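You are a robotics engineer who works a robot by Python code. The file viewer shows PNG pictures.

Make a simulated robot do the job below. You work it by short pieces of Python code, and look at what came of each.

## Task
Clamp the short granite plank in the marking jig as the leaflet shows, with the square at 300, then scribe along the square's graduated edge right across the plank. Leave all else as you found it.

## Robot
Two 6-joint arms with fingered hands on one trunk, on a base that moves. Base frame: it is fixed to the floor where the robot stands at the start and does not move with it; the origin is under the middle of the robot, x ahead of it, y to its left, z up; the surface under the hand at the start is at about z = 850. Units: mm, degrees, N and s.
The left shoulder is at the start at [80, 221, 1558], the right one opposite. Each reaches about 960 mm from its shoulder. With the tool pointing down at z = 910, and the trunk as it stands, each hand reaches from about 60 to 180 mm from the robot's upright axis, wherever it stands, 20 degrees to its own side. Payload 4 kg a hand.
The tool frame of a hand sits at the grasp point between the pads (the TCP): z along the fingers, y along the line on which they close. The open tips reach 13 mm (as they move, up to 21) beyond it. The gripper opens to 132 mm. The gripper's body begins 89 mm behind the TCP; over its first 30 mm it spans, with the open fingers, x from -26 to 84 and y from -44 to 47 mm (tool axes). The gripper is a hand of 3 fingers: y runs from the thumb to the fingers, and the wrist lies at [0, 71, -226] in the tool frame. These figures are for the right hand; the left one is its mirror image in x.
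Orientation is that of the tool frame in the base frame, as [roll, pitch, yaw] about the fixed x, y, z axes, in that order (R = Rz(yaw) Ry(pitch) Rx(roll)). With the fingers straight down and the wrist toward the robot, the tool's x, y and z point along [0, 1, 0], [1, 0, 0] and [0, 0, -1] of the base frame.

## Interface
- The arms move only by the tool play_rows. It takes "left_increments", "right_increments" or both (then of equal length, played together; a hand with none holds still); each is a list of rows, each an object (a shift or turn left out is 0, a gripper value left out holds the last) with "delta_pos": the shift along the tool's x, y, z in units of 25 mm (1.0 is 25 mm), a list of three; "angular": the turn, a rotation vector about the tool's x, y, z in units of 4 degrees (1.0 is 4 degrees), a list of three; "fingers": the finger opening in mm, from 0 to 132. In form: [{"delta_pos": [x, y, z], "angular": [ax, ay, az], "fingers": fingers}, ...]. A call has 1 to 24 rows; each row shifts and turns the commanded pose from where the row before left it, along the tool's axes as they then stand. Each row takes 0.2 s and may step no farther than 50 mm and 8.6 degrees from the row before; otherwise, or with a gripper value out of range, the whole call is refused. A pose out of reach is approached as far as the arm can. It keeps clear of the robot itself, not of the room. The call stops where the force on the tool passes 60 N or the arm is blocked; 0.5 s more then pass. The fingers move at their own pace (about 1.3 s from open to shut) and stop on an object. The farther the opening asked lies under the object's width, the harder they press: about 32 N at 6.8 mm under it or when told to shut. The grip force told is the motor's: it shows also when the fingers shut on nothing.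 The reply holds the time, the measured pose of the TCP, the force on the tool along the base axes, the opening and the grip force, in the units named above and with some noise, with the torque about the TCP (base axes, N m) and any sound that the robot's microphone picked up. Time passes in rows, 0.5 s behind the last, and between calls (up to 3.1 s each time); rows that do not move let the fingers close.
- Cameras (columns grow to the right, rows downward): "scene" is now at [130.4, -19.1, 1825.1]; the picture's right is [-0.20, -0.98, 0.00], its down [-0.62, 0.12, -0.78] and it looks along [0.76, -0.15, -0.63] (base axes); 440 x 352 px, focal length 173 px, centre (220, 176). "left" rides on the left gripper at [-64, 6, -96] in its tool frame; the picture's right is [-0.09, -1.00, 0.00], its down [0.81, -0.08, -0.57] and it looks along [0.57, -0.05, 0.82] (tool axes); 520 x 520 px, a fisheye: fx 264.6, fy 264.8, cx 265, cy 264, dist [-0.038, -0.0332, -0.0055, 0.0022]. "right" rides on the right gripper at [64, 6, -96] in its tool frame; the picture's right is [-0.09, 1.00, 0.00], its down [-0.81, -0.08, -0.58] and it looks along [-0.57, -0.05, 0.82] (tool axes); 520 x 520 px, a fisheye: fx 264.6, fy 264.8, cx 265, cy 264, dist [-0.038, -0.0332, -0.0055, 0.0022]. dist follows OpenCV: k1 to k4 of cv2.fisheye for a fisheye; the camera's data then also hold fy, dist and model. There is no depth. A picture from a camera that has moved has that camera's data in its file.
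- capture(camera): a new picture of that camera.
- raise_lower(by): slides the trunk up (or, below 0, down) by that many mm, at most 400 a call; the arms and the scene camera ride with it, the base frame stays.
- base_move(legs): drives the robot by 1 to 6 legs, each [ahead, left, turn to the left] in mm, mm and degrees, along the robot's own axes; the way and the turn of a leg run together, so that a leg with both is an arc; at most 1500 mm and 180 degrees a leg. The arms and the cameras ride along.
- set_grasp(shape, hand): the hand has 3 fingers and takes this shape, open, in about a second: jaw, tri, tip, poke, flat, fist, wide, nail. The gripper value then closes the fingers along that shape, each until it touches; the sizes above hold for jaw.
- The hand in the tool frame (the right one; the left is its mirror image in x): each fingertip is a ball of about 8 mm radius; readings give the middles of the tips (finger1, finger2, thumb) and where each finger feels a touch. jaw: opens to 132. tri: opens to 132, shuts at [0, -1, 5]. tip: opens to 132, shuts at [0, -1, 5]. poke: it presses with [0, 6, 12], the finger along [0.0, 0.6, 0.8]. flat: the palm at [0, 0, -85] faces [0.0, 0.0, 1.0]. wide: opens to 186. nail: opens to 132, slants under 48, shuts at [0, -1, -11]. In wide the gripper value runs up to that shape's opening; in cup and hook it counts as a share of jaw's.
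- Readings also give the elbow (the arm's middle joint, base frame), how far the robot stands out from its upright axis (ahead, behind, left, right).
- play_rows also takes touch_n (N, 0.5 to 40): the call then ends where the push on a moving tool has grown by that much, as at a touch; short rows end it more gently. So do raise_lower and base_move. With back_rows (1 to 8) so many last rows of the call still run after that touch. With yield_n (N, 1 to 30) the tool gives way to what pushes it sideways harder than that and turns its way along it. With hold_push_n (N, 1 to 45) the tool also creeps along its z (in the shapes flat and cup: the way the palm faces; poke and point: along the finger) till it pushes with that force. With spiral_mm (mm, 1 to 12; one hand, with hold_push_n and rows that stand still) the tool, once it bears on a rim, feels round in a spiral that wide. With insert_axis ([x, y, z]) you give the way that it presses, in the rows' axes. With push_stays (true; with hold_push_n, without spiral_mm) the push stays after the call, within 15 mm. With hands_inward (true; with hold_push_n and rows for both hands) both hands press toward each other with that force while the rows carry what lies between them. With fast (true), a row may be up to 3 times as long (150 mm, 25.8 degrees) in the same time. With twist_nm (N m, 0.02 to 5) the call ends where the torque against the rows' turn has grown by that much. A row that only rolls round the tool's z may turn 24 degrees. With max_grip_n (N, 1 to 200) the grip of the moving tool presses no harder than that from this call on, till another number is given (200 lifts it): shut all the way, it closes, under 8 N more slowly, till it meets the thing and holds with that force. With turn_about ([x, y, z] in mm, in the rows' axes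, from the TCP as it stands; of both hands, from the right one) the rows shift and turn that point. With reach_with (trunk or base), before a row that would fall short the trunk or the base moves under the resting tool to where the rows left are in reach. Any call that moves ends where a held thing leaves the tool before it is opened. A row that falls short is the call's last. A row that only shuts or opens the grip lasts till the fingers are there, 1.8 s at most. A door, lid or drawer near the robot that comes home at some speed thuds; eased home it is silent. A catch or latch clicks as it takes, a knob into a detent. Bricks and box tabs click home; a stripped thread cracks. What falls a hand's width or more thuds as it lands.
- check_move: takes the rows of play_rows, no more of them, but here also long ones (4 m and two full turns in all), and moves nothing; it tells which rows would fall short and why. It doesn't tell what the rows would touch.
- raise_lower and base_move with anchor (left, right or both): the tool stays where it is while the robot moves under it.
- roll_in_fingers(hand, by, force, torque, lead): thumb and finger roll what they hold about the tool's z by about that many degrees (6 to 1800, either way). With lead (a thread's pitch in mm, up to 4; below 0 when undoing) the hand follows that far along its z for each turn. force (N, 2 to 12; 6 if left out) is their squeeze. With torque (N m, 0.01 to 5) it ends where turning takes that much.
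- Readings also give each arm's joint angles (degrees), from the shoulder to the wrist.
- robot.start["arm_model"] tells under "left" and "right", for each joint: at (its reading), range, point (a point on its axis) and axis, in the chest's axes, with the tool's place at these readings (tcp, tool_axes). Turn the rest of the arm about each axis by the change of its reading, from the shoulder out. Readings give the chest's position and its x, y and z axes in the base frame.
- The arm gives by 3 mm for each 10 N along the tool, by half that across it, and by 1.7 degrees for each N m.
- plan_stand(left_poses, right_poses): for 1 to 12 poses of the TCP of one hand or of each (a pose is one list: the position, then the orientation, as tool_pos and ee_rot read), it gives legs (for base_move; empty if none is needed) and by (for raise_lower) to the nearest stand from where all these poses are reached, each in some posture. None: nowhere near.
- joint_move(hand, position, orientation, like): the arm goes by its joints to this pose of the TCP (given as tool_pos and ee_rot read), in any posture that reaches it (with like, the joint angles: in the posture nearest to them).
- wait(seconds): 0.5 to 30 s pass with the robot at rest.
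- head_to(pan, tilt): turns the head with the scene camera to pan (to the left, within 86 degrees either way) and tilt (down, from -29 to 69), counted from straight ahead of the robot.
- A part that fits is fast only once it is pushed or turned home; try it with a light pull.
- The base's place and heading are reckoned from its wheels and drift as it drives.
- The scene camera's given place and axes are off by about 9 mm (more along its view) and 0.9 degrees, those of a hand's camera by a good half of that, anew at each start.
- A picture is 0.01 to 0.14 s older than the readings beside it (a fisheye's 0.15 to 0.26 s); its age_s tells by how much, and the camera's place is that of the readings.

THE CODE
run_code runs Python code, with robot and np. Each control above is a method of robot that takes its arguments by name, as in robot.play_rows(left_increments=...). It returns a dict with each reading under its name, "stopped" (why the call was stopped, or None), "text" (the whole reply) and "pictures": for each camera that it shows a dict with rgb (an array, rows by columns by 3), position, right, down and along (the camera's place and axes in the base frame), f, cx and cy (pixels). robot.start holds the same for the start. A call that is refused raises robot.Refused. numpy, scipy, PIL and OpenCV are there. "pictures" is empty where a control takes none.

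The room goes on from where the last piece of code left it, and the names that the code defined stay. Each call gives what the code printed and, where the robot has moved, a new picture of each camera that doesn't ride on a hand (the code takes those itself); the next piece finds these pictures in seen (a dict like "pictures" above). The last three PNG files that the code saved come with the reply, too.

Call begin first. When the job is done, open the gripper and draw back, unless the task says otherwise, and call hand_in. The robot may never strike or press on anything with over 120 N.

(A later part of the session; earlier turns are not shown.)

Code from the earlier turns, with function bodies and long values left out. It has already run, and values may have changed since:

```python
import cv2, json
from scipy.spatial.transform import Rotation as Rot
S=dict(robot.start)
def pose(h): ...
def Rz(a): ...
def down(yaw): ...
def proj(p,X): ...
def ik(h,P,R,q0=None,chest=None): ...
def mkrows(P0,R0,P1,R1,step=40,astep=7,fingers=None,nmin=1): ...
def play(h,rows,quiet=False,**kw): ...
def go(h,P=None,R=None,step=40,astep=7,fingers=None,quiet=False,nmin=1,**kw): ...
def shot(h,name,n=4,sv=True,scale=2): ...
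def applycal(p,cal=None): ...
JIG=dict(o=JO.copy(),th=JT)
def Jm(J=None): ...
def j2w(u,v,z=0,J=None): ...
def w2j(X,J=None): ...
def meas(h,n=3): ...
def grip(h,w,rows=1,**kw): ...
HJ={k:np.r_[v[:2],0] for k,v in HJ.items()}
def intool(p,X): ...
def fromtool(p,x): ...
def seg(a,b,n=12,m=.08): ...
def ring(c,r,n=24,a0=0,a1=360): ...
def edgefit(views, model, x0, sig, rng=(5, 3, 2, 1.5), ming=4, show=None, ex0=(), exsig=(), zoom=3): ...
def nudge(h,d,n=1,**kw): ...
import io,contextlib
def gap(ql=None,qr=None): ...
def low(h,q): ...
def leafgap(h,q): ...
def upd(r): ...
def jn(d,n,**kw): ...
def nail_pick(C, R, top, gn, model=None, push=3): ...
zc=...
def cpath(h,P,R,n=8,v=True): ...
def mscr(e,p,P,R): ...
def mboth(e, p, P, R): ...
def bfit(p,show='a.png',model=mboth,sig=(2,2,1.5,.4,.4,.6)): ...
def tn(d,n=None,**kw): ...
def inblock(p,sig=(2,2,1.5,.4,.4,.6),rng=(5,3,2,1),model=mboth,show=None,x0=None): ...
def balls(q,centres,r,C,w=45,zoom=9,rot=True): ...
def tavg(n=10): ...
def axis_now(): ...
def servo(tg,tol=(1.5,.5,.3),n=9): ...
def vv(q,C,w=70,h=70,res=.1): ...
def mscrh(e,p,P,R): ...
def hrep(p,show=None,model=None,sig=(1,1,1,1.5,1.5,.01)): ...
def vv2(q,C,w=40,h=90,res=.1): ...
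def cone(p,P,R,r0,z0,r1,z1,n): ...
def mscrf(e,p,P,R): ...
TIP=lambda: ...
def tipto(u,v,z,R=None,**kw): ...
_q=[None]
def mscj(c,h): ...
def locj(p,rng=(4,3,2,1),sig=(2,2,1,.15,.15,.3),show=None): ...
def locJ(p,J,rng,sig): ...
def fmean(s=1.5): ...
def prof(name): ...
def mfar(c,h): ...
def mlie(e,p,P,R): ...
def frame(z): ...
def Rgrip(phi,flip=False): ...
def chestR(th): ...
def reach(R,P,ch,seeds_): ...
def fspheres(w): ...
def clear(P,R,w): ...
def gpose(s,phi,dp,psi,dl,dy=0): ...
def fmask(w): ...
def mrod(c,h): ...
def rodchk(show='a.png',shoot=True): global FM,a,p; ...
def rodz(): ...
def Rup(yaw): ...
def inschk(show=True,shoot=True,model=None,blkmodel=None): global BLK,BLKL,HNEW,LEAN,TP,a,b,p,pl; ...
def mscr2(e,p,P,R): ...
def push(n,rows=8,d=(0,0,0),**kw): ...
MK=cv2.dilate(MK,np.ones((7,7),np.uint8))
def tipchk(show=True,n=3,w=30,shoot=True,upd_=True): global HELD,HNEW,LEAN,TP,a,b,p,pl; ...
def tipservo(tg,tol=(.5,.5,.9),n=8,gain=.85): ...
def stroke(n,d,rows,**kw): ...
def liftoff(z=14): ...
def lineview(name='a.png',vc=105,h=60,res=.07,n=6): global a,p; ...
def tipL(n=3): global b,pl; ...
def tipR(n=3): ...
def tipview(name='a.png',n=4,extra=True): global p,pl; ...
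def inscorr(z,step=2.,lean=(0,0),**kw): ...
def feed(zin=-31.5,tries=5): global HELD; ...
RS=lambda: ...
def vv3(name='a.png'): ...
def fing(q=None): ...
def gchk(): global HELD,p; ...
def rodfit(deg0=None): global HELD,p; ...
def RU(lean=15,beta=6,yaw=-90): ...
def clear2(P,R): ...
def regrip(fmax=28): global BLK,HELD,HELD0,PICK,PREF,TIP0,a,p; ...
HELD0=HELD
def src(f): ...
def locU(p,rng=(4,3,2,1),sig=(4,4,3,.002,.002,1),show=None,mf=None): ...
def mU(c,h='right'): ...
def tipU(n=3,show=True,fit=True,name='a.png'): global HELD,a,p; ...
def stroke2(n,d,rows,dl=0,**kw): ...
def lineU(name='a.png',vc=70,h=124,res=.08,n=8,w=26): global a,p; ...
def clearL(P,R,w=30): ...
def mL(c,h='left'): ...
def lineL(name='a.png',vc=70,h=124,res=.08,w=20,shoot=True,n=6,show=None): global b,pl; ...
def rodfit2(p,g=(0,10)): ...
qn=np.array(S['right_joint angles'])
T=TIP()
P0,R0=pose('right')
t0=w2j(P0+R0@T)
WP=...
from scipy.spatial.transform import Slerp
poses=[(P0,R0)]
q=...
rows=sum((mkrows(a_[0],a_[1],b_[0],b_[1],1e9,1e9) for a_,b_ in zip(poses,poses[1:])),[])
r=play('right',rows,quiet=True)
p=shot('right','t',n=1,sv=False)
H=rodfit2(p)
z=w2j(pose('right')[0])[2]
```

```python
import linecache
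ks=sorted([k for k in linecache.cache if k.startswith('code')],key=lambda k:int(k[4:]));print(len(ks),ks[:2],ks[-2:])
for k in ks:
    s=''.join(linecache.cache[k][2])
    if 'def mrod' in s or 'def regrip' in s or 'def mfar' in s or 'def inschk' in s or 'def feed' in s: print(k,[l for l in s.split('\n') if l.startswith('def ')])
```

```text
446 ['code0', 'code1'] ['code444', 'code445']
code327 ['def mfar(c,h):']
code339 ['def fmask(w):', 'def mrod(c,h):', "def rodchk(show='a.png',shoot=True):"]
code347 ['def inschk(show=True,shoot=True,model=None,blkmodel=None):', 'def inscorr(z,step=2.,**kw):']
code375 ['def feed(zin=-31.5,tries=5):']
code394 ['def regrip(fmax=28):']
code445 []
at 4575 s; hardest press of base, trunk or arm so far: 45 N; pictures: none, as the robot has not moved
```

```python
_upd0=upd
def upd(r):
    r=_upd0(r);S.setdefault('right_touch',None);return r
meas('right',3)
P,R=pose('right');Rv=down(JIG['th']-122);print(np.degrees(Rot.from_matrix(R.T@Rv).as_rotvec()))
p=shot('right','t',n=2,sv=False);H=rodfit2(p,(0,10))
ax=H[1][:,2];g=H[0]-ax*H[0][0]/ax[0]
go('right',P+R@[H[0][0]-56,g[1]+.3,0]+[0,0,.5],Rv,step=1,astep=.5,quiet=True,touch_n=2)
jn([0,0,-4.5],14,touch_n=2);print(fmean(1),S['right_touch'],S['right_fingertips'])
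p=shot('right','t',n=3,sv=True);H=rodfit2(p,(0,8))
```

```text
[ 0.4  -2.2   0.16]
fit n 80 inl 44 x [  [0.  0.4 8.5] [56.8  3.3  8.5] [ 3.  -0.1] [-178.4  104.7   39.2]
   > stopped in row 14 (right hand): the force on the tool changed by as much as was asked; the commanded pose now lies on the row's line, as far along as the tool got
moved [0, 0, -4.5] stop at [-114.22   62.4    49.84] F [-0.5  -0.38  1.1 ] T [ 0.02 -0.    0.01]
[-0.62  0.1   0.9 ] [None, [-10.2, 17.1, 14.9], [2.1, -19.5, 15.4]] [[12.5, 18.0, 5.0], [-11.4, 18.1, 5.4], [0.3, -18.8, 4.1]]
fit n 78 inl 47 x [  [0.  0.6 7.3] [55.7  3.1  5.1] [ 2.6 -2.2] [-178.5  106.6   40.1]
at 4586 s; hardest press of base, trunk or arm so far: 45 N; pictures: scene, t.png, b.png
```

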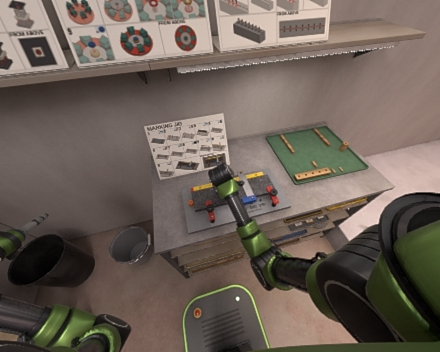

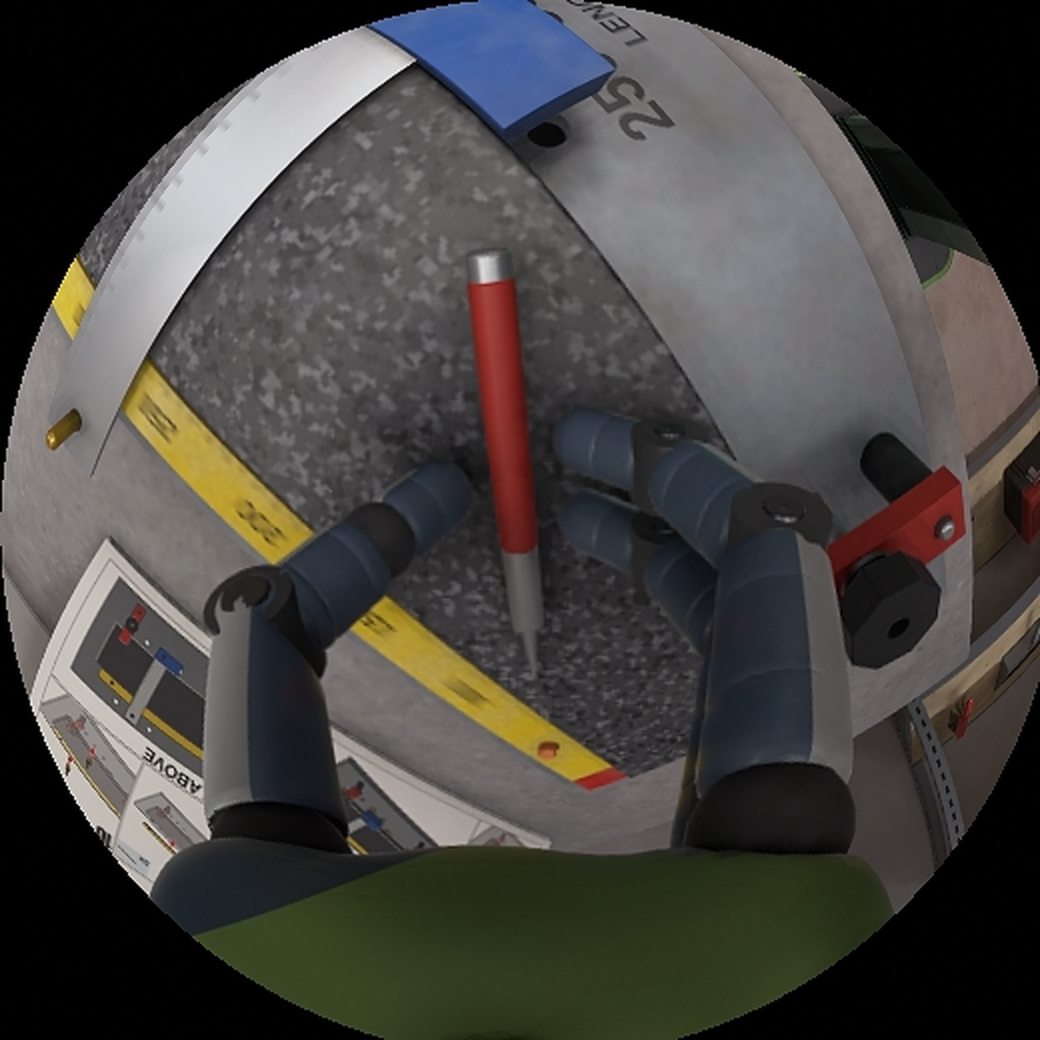

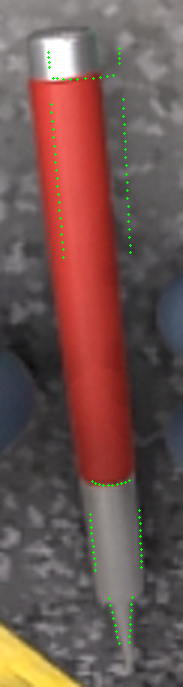

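```python
def rodfit2(p,g=(0,10),show='b.png',tilts=(0,-3,3)):
    best=None
    for tz in tilts:
        Rr_=Rz(tz)@HELD0[1];H=(np.array([0,g[0],g[1]])+Rr_[:,2]*56,Rr_)
        with contextlib.redirect_stdout(io.StringIO()) as o: P,R,e=edgefit([p],mscrf,(fromtool(p,H[0]),p['tool'][1]@H[1]),(1,1.5,1.,3,3,.01),rng=(5,4,3,2,1),ming=3)
        n=int(o.getvalue().split('inl ')[1].split()[0])
        if best is None or n>best[0]: best=(n,P,R)
    n,P,R=best
    if show:
        with contextlib.redirect_stdout(io.StringIO()): edgefit([p],mscrf,(P,R),(.01,)*6,rng=(1,),ming=3,show=show)
    H=(intool(p,P),p['tool'][1].T@R);ax=H[1][:,2];print('  inl',n,'grip',(H[0]-ax*H[0][0]/ax[0])[1:].round(1),'top x',H[0][0].round(1),'deg',np.degrees(np.arcsin(ax[1:])).round(1),'tip',w2j(fromtool(p,H[0]-ax*133.7)).round(1),'top',w2j(P).round(1),'touch',S['right_touch']);return H
H=rodfit2(p,(-1,8),None)
grip('right',0,3,max_grip_n=6,quiet=True);tavg(4)
grip('right',0,2,max_grip_n=9,quiet=True)
nudge('right',np.array([0,0,20.]),8,quiet=True);tavg(4)
p=shot('right','t',n=3,sv=True);HELD=rodfit2(p,(0,8))
```

```text
inl 92 grip [-0.9  7.8] top x 55.7 deg [ 0.9 -0.8] tip [-179.1  106.    41.5] top [-67.2  32.9  42.9] touch [None, None, [1.8, -20.7, 14.6]]
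touch [[12.2, 4.8, 9.2], [-10.9, 3.8, 8.1], [0.1, -3.8, 6.9]] 4 
tips  [[11.9, 10.8, 5.3], [-11.9, 9.5, 5.7], [0.5, -9.9, 4.8]] 
F [ 0.03 -0.03  1.7  -0.01  0.02  0.  ] w 4.2
   > stopped in row 5 (right hand): the held thing left the tool; the commanded pose is now the measured one
Traceback (most recent call last):
  File "code449", line 15, in <module>
    nudge('right',np.array([0,0,20.]),8,quiet=True);tavg(4)
                                                    ~~~~^^^
  File "code295", line 5, in tavg
    if all(a is not None and len(a)==3 for a in t) and len(t)==3: T.append(t)
                                                ^
TypeError: 'NoneType' object is not iterable
at 4592 s; hardest press of base, trunk or arm so far: 45 N; pictures: scene
```

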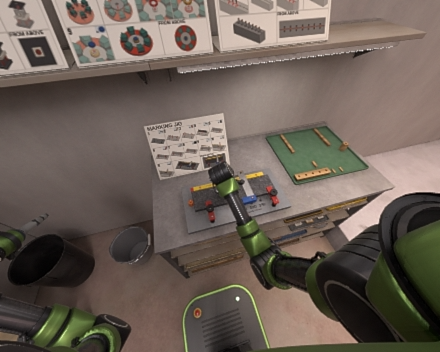

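```python
p=shot('right','t',n=2,sv=True);print(w2j(pose('right')[0]),S['right_fingertips'],S['right_grip_width'])
```

```text
[-114.84   63.11   58.24] [[12.4, 4.8, 3.8], [-12.0, 4.6, 4.0], [-0.5, -3.9, 2.3]] 0.0
at 4593 s; hardest press of base, trunk or arm so far: 45 N; pictures: scene, t.png
```

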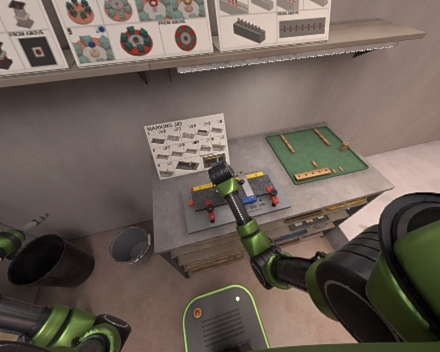

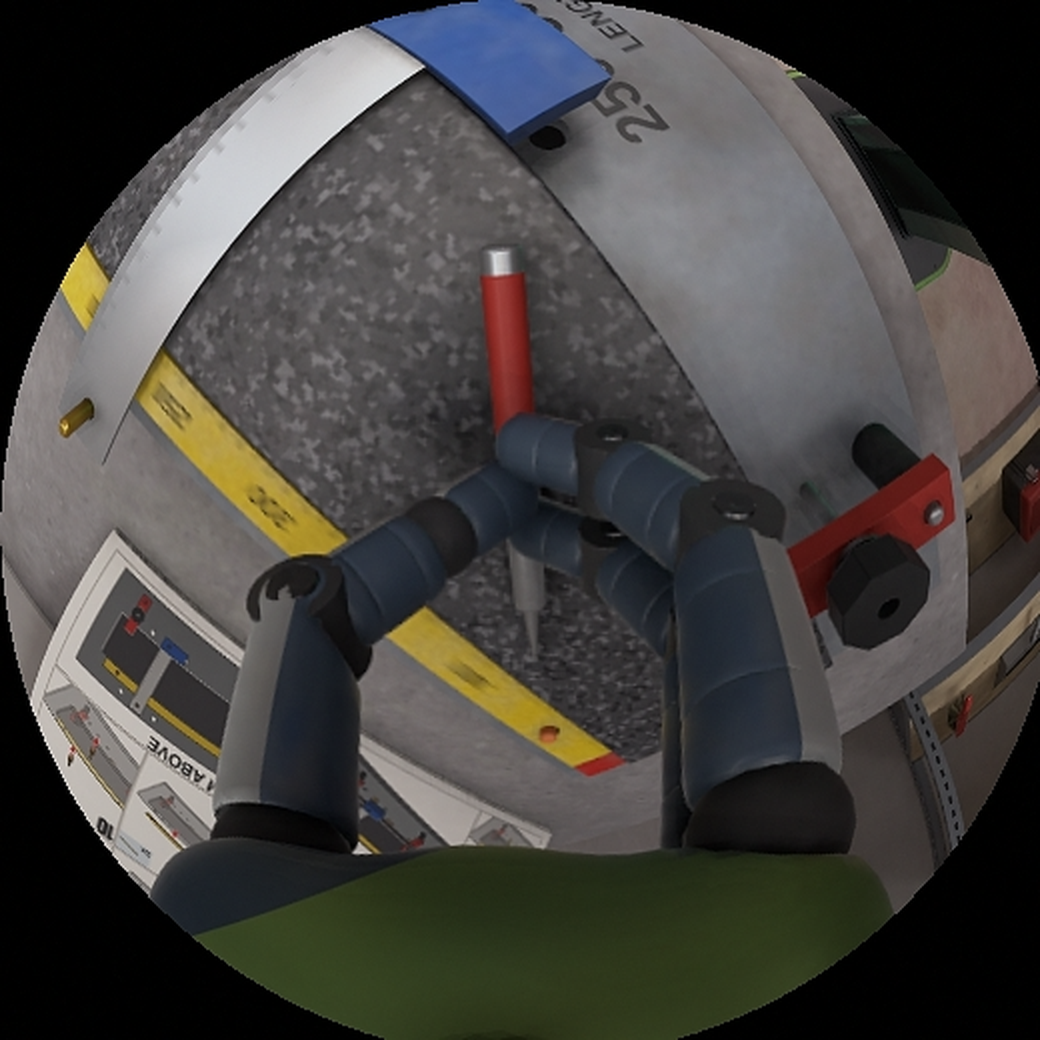

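```python
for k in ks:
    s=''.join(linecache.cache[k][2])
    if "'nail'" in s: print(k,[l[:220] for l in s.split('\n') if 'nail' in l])
nudge('right',np.array([0,0,32.]),4,quiet=True);grip('right',40,1,quiet=True)
r=upd(robot.set_grasp(shape='nail',hand='right'));grip('right',22,2,quiet=True)
p=shot('right','t',n=2,sv=True);print(w2j(pose('right')[0]),S['right_fingertips'],S['right_grip_width'])
```

```text
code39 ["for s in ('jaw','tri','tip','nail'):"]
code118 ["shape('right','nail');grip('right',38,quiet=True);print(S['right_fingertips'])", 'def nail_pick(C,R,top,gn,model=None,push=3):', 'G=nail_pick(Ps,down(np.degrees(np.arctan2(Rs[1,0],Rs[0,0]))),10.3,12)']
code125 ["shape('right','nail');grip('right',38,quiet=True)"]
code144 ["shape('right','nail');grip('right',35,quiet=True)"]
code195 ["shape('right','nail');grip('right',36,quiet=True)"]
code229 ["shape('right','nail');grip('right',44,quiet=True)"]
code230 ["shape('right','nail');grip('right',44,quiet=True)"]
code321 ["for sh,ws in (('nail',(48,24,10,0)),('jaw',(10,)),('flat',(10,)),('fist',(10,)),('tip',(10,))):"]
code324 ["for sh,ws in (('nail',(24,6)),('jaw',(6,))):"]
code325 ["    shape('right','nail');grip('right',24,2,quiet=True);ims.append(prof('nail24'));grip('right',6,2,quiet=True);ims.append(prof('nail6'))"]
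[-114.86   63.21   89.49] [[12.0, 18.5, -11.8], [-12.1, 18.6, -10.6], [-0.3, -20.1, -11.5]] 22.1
at 4600 s; hardest press of base, trunk or arm so far: 45 N; pictures: scene, t.png
```

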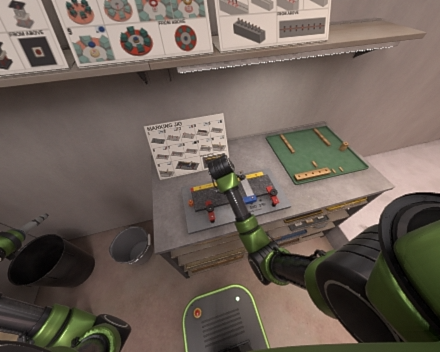

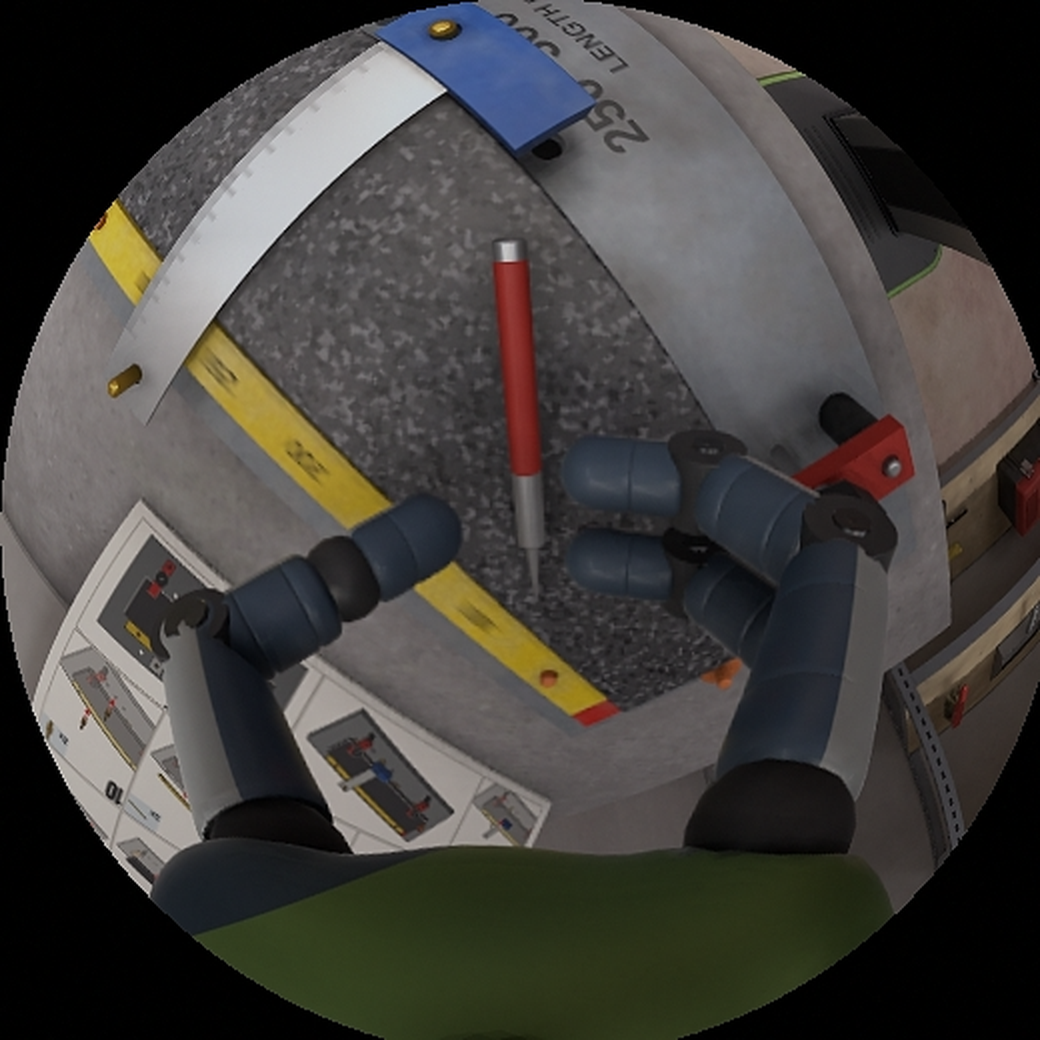

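```python
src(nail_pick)
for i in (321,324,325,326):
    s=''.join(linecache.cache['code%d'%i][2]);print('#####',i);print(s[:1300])
Pt=np.array([-67.2,32.9,41.6]);d=np.array([-67.2+179.1,32.9-106,0]);d/=np.linalg.norm(d);Rr=np.array([np.cross([0,0,1],d),[0,0,1],d]).T
q=dict(p);M=Jm();P,R=p['tool'];q['tool']=(M.T@(P-JIG['o']),M.T@R);applycal(q)
Pr,Rr,e=edgefit([q],mscrf,(Pt,Rr),(3,.3,3,.1,3,.001),rng=(8,6,4,3,2,1),ming=3,show='b.png');print(Pr,Rr[:,2])
```

```text
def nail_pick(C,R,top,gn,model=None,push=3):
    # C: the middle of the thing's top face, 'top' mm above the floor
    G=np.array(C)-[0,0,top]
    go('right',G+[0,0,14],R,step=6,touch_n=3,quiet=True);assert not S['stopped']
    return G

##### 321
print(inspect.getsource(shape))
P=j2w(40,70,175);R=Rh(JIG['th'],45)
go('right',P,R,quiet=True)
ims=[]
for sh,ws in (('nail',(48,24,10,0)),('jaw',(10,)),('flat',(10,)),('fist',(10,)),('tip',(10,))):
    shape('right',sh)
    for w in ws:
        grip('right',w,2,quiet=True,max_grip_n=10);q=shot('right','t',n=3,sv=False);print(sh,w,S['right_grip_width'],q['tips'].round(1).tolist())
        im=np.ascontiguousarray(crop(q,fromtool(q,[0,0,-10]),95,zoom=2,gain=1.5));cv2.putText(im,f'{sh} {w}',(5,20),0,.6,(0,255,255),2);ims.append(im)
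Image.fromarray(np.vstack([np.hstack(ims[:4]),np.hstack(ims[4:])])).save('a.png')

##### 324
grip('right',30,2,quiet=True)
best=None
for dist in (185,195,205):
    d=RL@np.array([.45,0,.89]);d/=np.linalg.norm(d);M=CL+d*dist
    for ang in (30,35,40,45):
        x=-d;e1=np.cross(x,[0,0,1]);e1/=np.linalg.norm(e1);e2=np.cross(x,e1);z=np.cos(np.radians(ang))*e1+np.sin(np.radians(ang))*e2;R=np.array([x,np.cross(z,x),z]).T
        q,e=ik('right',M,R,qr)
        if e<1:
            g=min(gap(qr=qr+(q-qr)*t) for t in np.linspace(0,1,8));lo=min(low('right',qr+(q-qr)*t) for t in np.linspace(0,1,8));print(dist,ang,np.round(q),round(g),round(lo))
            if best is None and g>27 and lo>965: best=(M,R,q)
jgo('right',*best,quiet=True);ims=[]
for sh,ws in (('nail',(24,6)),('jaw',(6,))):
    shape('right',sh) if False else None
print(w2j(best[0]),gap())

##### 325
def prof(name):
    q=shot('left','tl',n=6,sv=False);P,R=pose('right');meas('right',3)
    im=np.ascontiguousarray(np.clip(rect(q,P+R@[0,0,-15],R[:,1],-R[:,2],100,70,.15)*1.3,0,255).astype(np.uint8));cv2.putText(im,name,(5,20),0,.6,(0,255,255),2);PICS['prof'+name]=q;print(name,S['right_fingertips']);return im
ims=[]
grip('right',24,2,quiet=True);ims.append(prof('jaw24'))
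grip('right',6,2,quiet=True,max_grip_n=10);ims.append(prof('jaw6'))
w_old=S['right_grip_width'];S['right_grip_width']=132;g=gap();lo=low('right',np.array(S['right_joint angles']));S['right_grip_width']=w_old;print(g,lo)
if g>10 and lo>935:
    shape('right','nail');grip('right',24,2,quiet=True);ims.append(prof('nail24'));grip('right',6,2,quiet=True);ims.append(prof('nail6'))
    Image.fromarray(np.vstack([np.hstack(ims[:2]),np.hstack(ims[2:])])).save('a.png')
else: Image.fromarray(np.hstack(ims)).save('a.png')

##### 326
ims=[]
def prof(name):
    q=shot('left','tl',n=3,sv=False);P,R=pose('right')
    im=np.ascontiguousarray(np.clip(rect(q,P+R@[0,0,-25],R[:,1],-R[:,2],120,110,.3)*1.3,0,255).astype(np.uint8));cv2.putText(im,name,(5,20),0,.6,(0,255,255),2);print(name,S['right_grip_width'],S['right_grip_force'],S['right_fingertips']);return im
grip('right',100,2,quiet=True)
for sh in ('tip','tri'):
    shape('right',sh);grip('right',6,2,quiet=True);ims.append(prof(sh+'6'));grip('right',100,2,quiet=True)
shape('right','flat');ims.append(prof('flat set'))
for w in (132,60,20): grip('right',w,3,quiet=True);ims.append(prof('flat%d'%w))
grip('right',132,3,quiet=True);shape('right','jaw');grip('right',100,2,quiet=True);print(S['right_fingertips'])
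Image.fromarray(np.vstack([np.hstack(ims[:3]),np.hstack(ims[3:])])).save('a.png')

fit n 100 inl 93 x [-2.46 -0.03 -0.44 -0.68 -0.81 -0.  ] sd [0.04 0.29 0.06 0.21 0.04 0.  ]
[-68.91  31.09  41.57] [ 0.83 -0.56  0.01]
at 4600 s; hardest press of base, trunk or arm so far: 45 N; pictures: b.png
```

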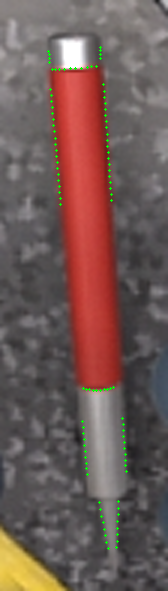

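```python
d=Rr[:,2]*[1,1,0];d/=np.linalg.norm(d);G=Pr-d*58;psi=np.degrees(np.arctan2(d[1],d[0]))-90;print(G,psi)
Rn=down(JIG['th']+psi);Pn=j2w(G[0],G[1],50)+Rn@[0,.7,0]
assert cpath('right',Pn,Rn,n=2)
go('right',Pn,Rn,step=5,quiet=True,touch_n=3)
p=shot('right','t',n=2,sv=False);H=rodfit2(p,(0,8),None)
ax=H[1][:,2];g=H[0]-ax*H[0][0]/ax[0]
tn([0,g[1]+.7,0],1)
jn([0,0,-17],20,touch_n=2.5);print(fmean(1),S['right_touch'],S['right_fingertips'])
p=shot('right','t',n=2,sv=True);H=rodfit2(p,(0,-6),None)
```

```text
[-117.02   63.49   41.57] -123.96997728349052
    (np.float64(0.0), [-13, 12, 0, 106, 152, 88, 40], 916, 311)
    (np.float64(0.0), [-13, 11, 0, 104, 151, 86, 43], 896, 311)
  inl 88 grip [-1.6  9.7] top x 56.3 deg [ 0.2 -0.3] tip [-179.2  105.7   41.8] top [-68.3  31.   42.8] touch None
moved [0, 0, -17]  at [-116.     62.73   33.59] F [-0.33 -0.15 -0.3 ] T [0.02 0.01 0.01]
[-0.08 -0.11 -0.6 ] None [[12.0, 18.5, -11.8], [-12.1, 18.6, -10.6], [-0.3, -20.1, -11.5]]
  inl 89 grip [-0.4 -7. ] top x 57.4 deg [0.1 0.4] tip [-179.2  105.6   41.1] top [-68.1  31.1  40.3] touch None
at 4611 s; hardest press of base, trunk or arm so far: 45 N; pictures: scene, t.png
```

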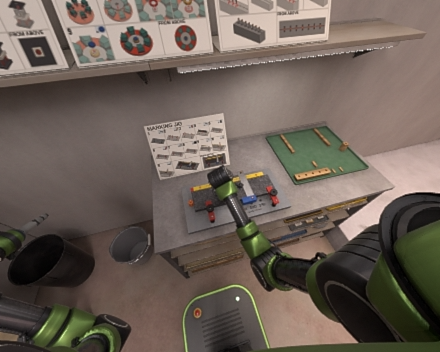

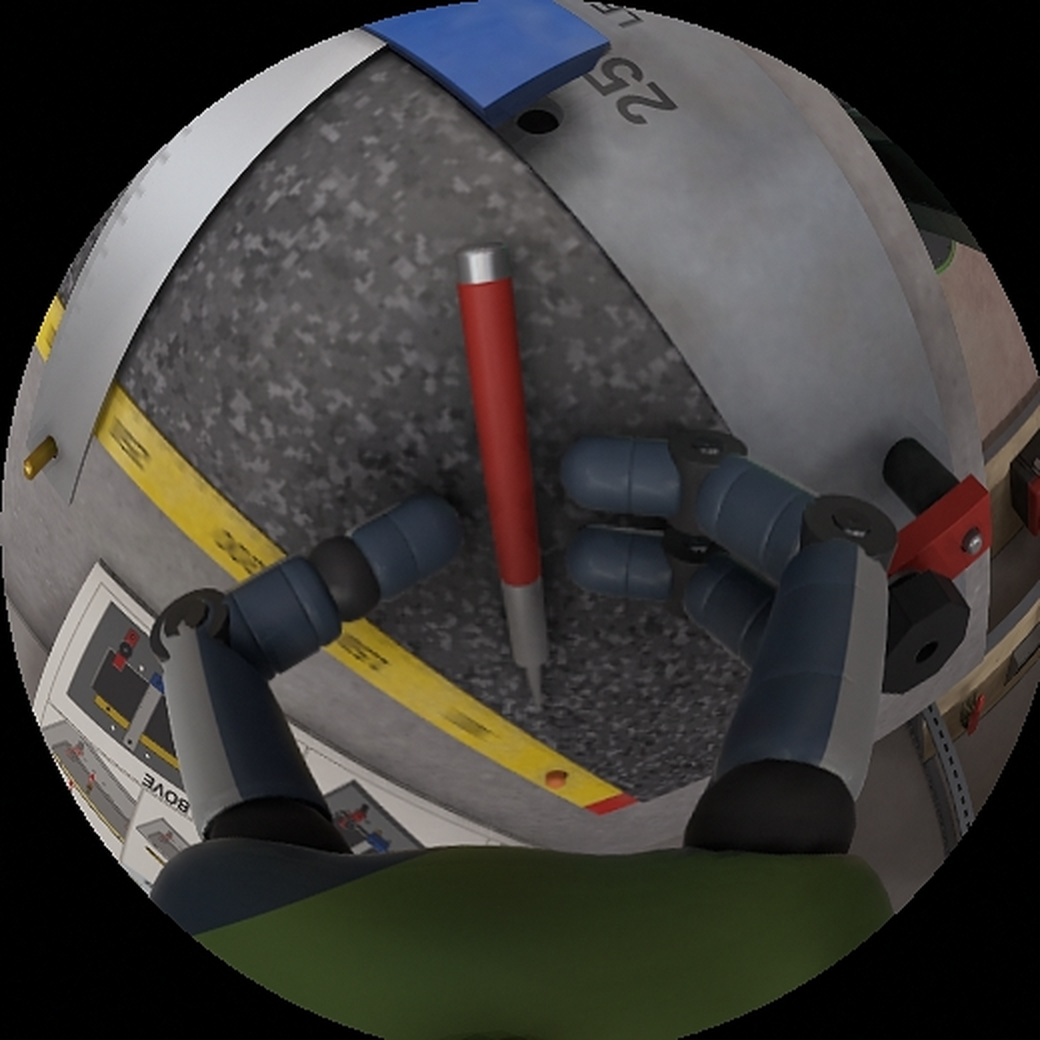

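```python
r=jn([0,0,-5],12,touch_n=2.5);print(fmean(1),S['right_touch'])
if r['stopped']:
    play('right',[{}]*4,quiet=True,hold_push_n=3);print(S['right_touch'],S['right_force'])
    play('right',[{'fingers':0}]*4,quiet=True,hold_push_n=3,max_grip_n=5);print(S['right_touch'],S['right_fingertips'],S['right_grip_width'],S['right_force'])
    p=shot('right','t',n=2,sv=True);H=rodfit2(p,(0,-8),None);print(S['right_fingertips'],S['right_grip_width'])
```

```text
> stopped in row 8 (right hand): the force on the tool changed by as much as was asked; the commanded pose now lies on the row's line, as far along as the tool got
moved [0, 0, -5] stop at [-116.28   62.93   33.59] F [0.15 0.33 1.4 ] T [ 0.03 -0.05  0.01]
[ 0.61 -0.    0.3 ] None
[None, None, [-1.8, -17.5, -1.8]] [-0.1, -0.6, 3.5]
[[12.1, 4.8, -8.1], [-10.7, 3.7, -7.5], [-0.4, -6.1, -7.1]] [[11.9, 10.2, -10.4], [-11.8, 10.4, -11.4], [-0.4, -12.4, -12.9]] 5.4 [0.6, -0.5, 3.6]
  inl 85 grip [-1.1 -8.7] top x 57.7 deg [0.5 0.1] tip [-177.5  105.9   41.7] top [-66.9  30.8  41.8] touch [[11.9, 3.5, -7.9], [-11.2, 3.4, -7.4], [-0.2, -6.6, -7.7]]
[[11.9, 10.2, -10.4], [-11.8, 10.4, -11.4], [-0.4, -12.4, -12.9]] 5.4
at 4619 s; hardest press of base, trunk or arm so far: 45 N; pictures: scene, t.png
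```

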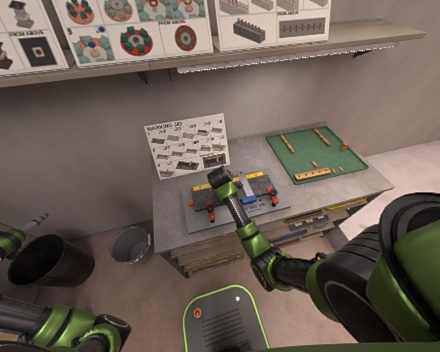

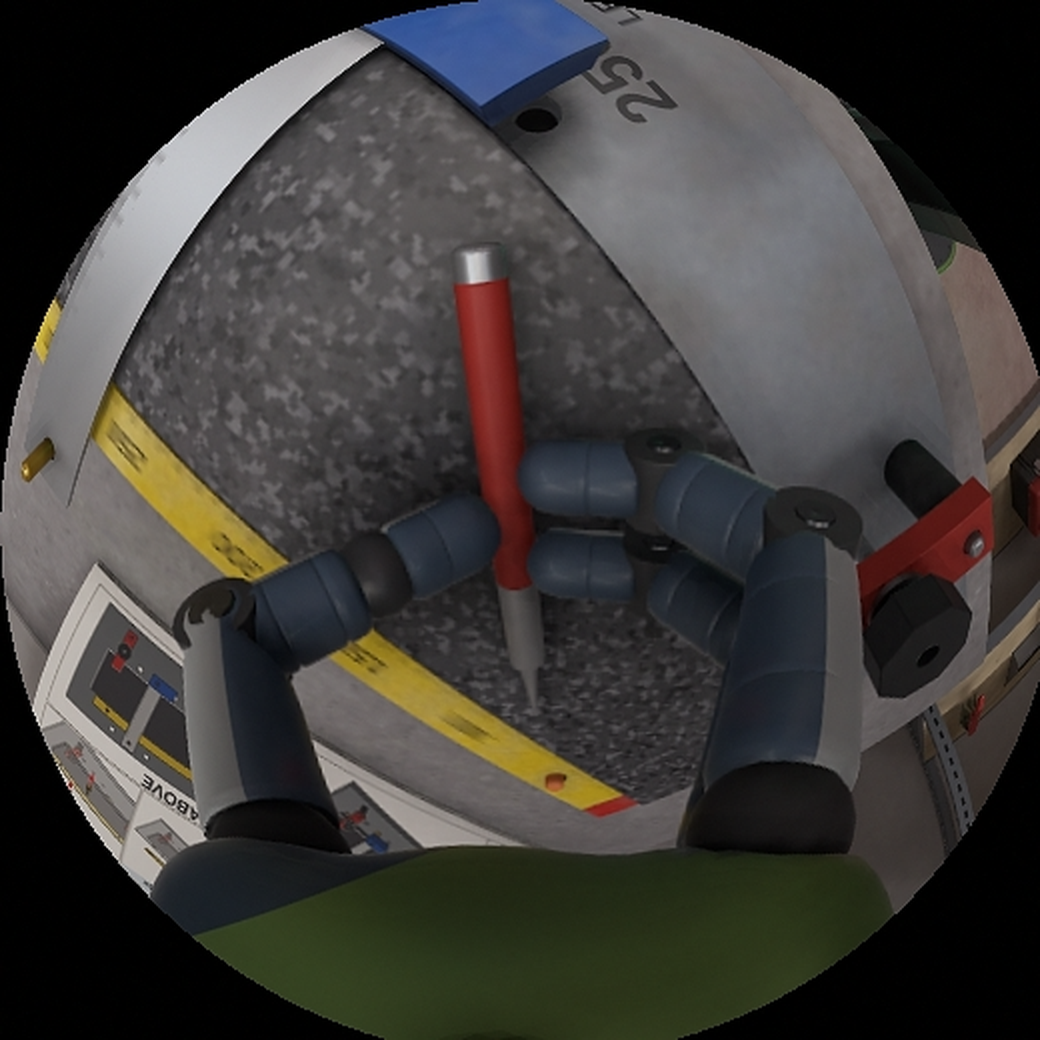

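```python
r=nudge('right',np.array([0,0,20.]),3,quiet=True);print(r['stopped'],S['right_touch'],S['right_fingertips'])
p=shot('right','t',n=3,sv=True);H=rodfit2(p,(0,-8),None);print(S['right_fingertips'],S['right_grip_width'])
```

```text
> stopped in row 3 (right hand): the held thing left the tool; the commanded pose is now the measured one
stopped in row 3 (right hand): the held thing left the tool; the commanded pose is now the measured one None [[11.3, 4.9, -10.3], [-12.4, 5.1, -11.5], [-0.1, -6.9, -11.9]]
  inl 43 grip [ 1.5 -8. ] top x 55.7 deg [ 2.1 11.2] tip [-177.7  106.1   66.2] top [-71.3  29.4  40.4] touch None
[[11.7, 4.3, -11.4], [-11.7, 3.7, -11.2], [-1.0, -4.6, -13.8]] 0.2
at 4623 s; hardest press of base, trunk or arm so far: 45 N; pictures: scene, t.png
```

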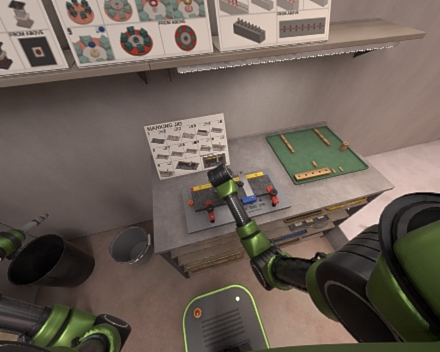

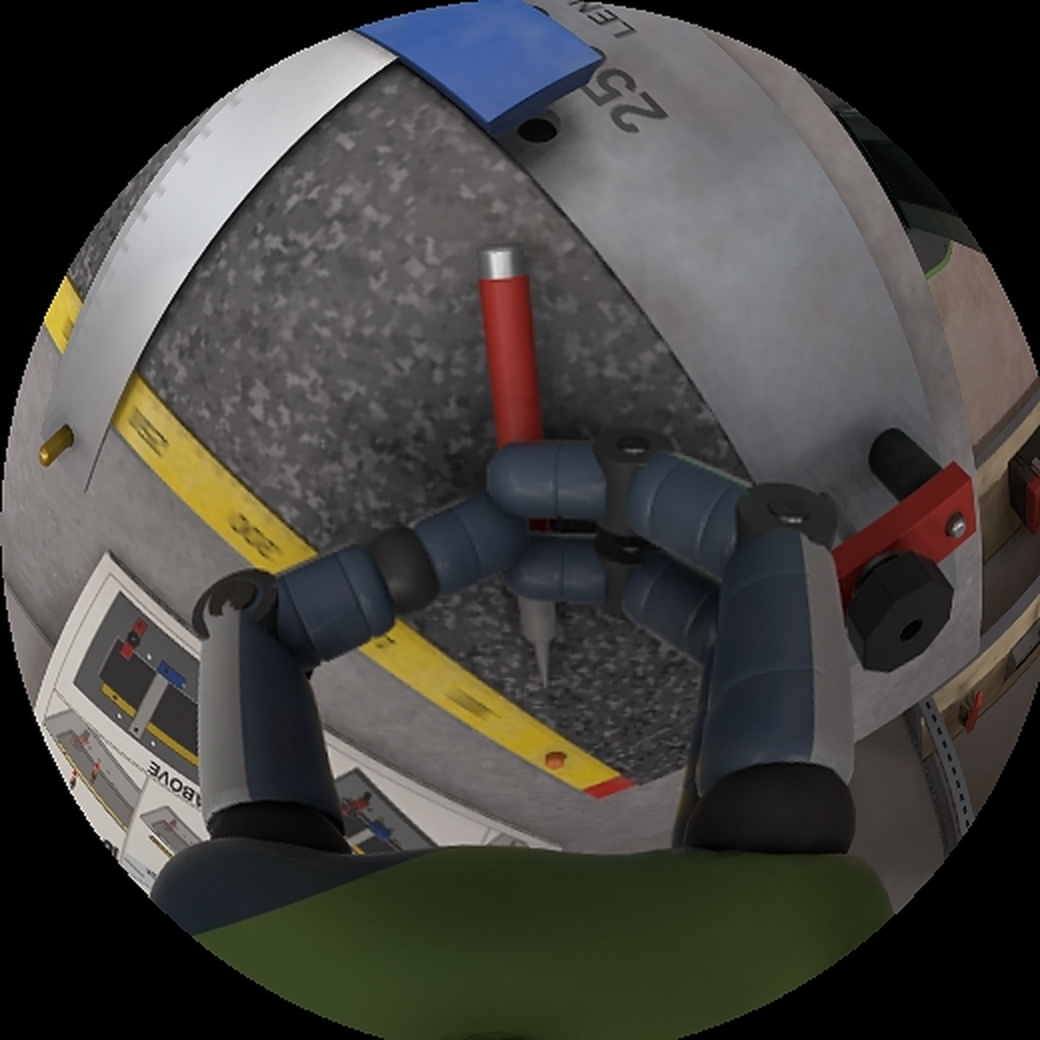

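```python
nudge('right',np.array([0,0,12.]),2,quiet=True);grip('right',22,2,quiet=True)
def lie(Pt,d,show='b.png',n=2,rng=(8,6,4,3,2,1)):
    global p,q_
    p=shot('right','t',n=n,sv=False);d=np.array(d,float)*[1,1,0];d/=np.linalg.norm(d);Rr=np.array([np.cross([0,0,1],d),[0,0,1],d]).T
    q_=dict(p);M=Jm();P,R=p['tool'];q_['tool']=(M.T@(P-JIG['o']),M.T@R);applycal(q_)
    with contextlib.redirect_stdout(io.StringIO()) as o: Pr,Rr,e=edgefit([q_],mscrf,(np.r_[Pt[:2],41.6],Rr),(3,.3,3,.1,3,.001),rng=rng,ming=3,show=show)
    d=Rr[:,2];print(o.getvalue()[:17],'top',Pr.round(1),'psi',round(np.degrees(np.arctan2(d[1],d[0]))-90,1));return Pr,d
Pr,d=lie([-70,29.5],Rr[:,2]);Pr,d=lie(Pr,d)
q=np.array(S['right_joint angles'])
for psi,G,z in ((-124,(-131,72),34),(-145,(-128,62),34),(-165,(-125,46),34),(-165,(-112,-5),45),(-165,(-112,-5),110)):
    Rn=down(JIG['th']+psi);Pn=j2w(G[0],G[1],z);q,e=ik('right',Pn,Rn,q);print(psi,q.round(),round(e,1),clear2(w2j(Pn),Jm().T@Rn),round(leafgap('right',q)))
```

```text
fit n 98 inl 85 x top [-69.5  27.9  40.9] psi -124.0
fit n 99 inl 84 x top [-69.6  27.9  40.9] psi -124.0
-124 [-15.  12.   0. 100. 151.  84.  45.] 0.0 {'plank': -9, 'stock': 65, 'pf': 87, 'pb': 106, 'knobL': 31, 'strapL': 29, 'knobR': 152} 153
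-145 [-16.  14.   0.  97. 142.  95.  63.] 0.0 {'plank': -9, 'stock': 70, 'pf': 95, 'pb': 106, 'knobL': 29, 'strapL': 27, 'knobR': 165} 175
-165 [-17.  15.   0.  96. 138. 107.  78.] 0.0 {'plank': -9, 'stock': 48, 'pf': 85, 'pb': 122, 'knobL': 21, 'strapL': 28, 'knobR': 160} 202
-165 [-17.   8.   0. 107. 137. 111.  76.] 0.0 {'plank': 4, 'stock': 26, 'pf': 60, 'pb': 162, 'knobL': 29, 'strapL': 44, 'knobR': 142} 255
-165 [-17.  11.   0. 115. 134. 116.  68.] 8.8 {'plank': 57, 'stock': 65, 'pf': 98, 'pb': 184, 'knobL': 60, 'strapL': 82, 'knobR': 161} 273
at 4629 s; hardest press of base, trunk or arm so far: 45 N; pictures: scene, b.png
```

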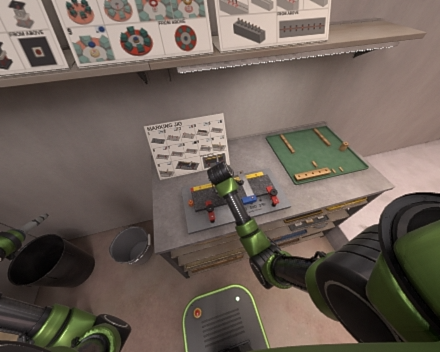

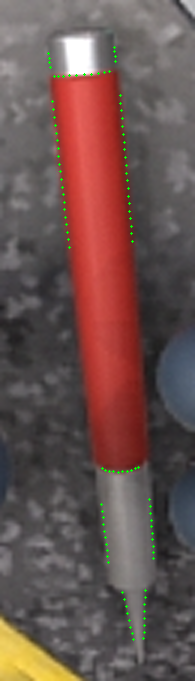

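```python
G=Pr-d*72;Rn=down(JIG['th']-124);Pn=j2w(G[0],G[1],46)+Rn@[0,.7,0]
go('right',Pn,Rn,step=5,quiet=True,touch_n=3)
r=jn([0,0,-15],20,touch_n=1.5);assert r['stopped']
jn([0,0,0.6],1)
grip('right',0,3,max_grip_n=4,quiet=True);print(S['right_touch'],S['right_fingertips'],S['right_force'])
meas('right',3);zc=w2j(pose('right')[0])[2]
go('right',j2w(-126,60,zc),down(JIG['th']-145),step=1.5,astep=1.5,quiet=True,touch_n=4);print(S['right_touch'],S['right_fingertips'],S['right_force'],w2j(pose('right')[0]))
p=shot('right','t',n=2,sv=True)
```

```text
moved [0, 0, -15]  at [-130.96   67.02   34.39] F [0.52 0.23 0.4 ] T [-0.    0.    0.01]
Traceback (most recent call last):
  File "code457", line 3, in <module>
    r=jn([0,0,-15],20,touch_n=1.5);assert r['stopped']
                                          ~^^^^^^^^^^^
AssertionError
at 4636 s; hardest press of base, trunk or arm so far: 45 N; pictures: scene
```

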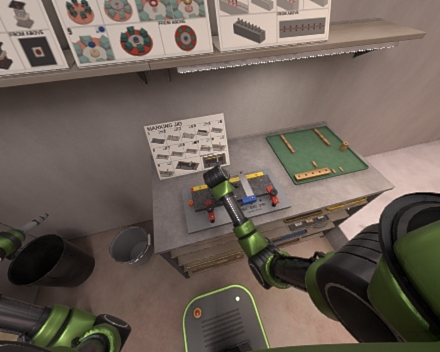

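```python
print(fmean(1));p=shot('right','t',n=2,sv=False)
Pr,d=lie(Pr,d,show=None);g=intool(q_,Pr-d*72);print(g)
assert abs(g[1]+.7)<4 and g[2]<-6
grip('right',0,3,max_grip_n=4,quiet=True);print(S['right_touch'],S['right_fingertips'],S['right_force'])
meas('right',3);zc=w2j(pose('right')[0])[2]
go('right',j2w(-126,60,zc),down(JIG['th']-143),step=1.5,astep=1.5,quiet=True,touch_n=4);print(S['right_touch'],S['right_fingertips'],S['right_force'],w2j(pose('right')[0]))
p=shot('right','t',n=2,sv=True)
```

```text
[-0.39 -0.06  0.3 ]
fit n 99 inl 81 x top [-70.6  27.5  43.1] psi -124.3
[ 0.17 -1.48 -7.74]
[[10.8, 3.2, -8.4], [-12.2, 4.0, -6.7], [0.3, -5.1, -7.6]] [[12.2, 9.4, -11.0], [-12.7, 10.1, -10.6], [0.3, -11.4, -11.6]] [-0.2, 0.8, 1.5]
[[10.7, 1.0, -8.6], [-13.2, 4.3, -5.4], [-0.4, -5.7, -7.7]] [[12.2, 9.4, -11.0], [-12.7, 10.1, -10.6], [0.3, -11.4, -11.6]] [1.0, 0.3, 3.1] [-125.26   59.83   33.09]
at 4647 s; hardest press of base, trunk or arm so far: 45 N; pictures: scene, t.png
```

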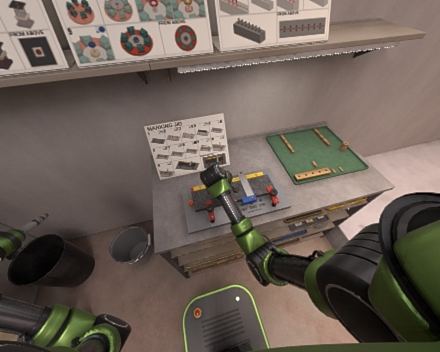

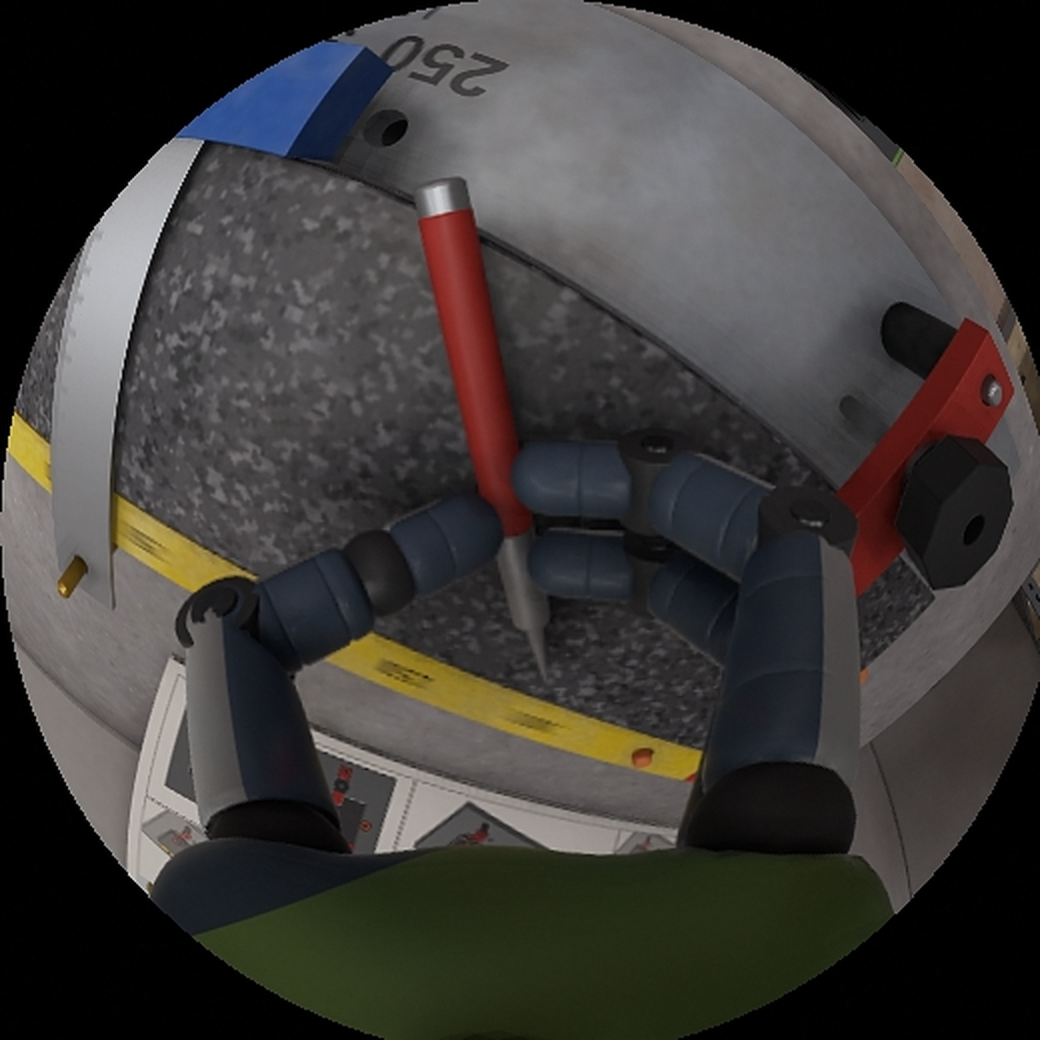

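```python
def mF(c,h='right'):
    Mo=np.vstack([seg([-18.2,20,38.8],[-18.2,120,38.8],16,.02),seg([-280,149,33],[-28,149,33],40,.02),seg([-280,125.2,36.6],[-28,125.2,36.6],40,.02),seg([-190,15.8,36.0],[-55,15.8,36.0],24),seg([-49.8,13.7,49.6],[17.4,13.7,49.6],8),seg([-49.8,-14,49.6],[-49.8,13.7,49.6],5),ring(HJ['F250'],6.1,14)])
    uv=proj(_q[0],Mo[:,:3]);i=np.clip(uv.round().astype(int),0,519);return Mo[(cv2.dilate(MK.astype(np.uint8),np.ones((25,25),np.uint8))[i[:,1],i[:,0]]==0)]
a=locU(p,rng=(7,5,3,2,1),sig=(3,3,2,.5,.5,.7),mf=mF,show='a.png');print(a['nfeat'],a['tool'][0],w2j(p['tool'][0]))
dJ=a['tool'][0]-w2j(p['tool'][0])
go('right',j2w(-122-dJ[0],45-dJ[1],zc+.4),down(JIG['th']-164),step=1.5,astep=1.5,quiet=True,touch_n=4);print(S['right_touch'],S['right_fingertips'],S['right_force'],w2j(pose('right')[0]),S['right_joint angles'])
p=shot('right','t',n=2,sv=True)
```

```text
53 inl 48 [-129.77   63.13   35.38] [-125.04   59.71   33.09]
[[11.9, 3.7, -6.0], [-9.8, 2.6, -5.1], [-0.3, -4.5, -8.2]] [[12.2, 9.4, -11.0], [-11.4, 9.0, -10.2], [-1.2, -9.9, -11.3]] [0.5, 1.0, 3.2] [-117.73   42.5    35.29] [-16.2, 13.6, 0.0, 98.3, 137.7, 107.4, 76.4]
at 4651 s; hardest press of base, trunk or arm so far: 45 N; pictures: scene, a.png, t.png
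```

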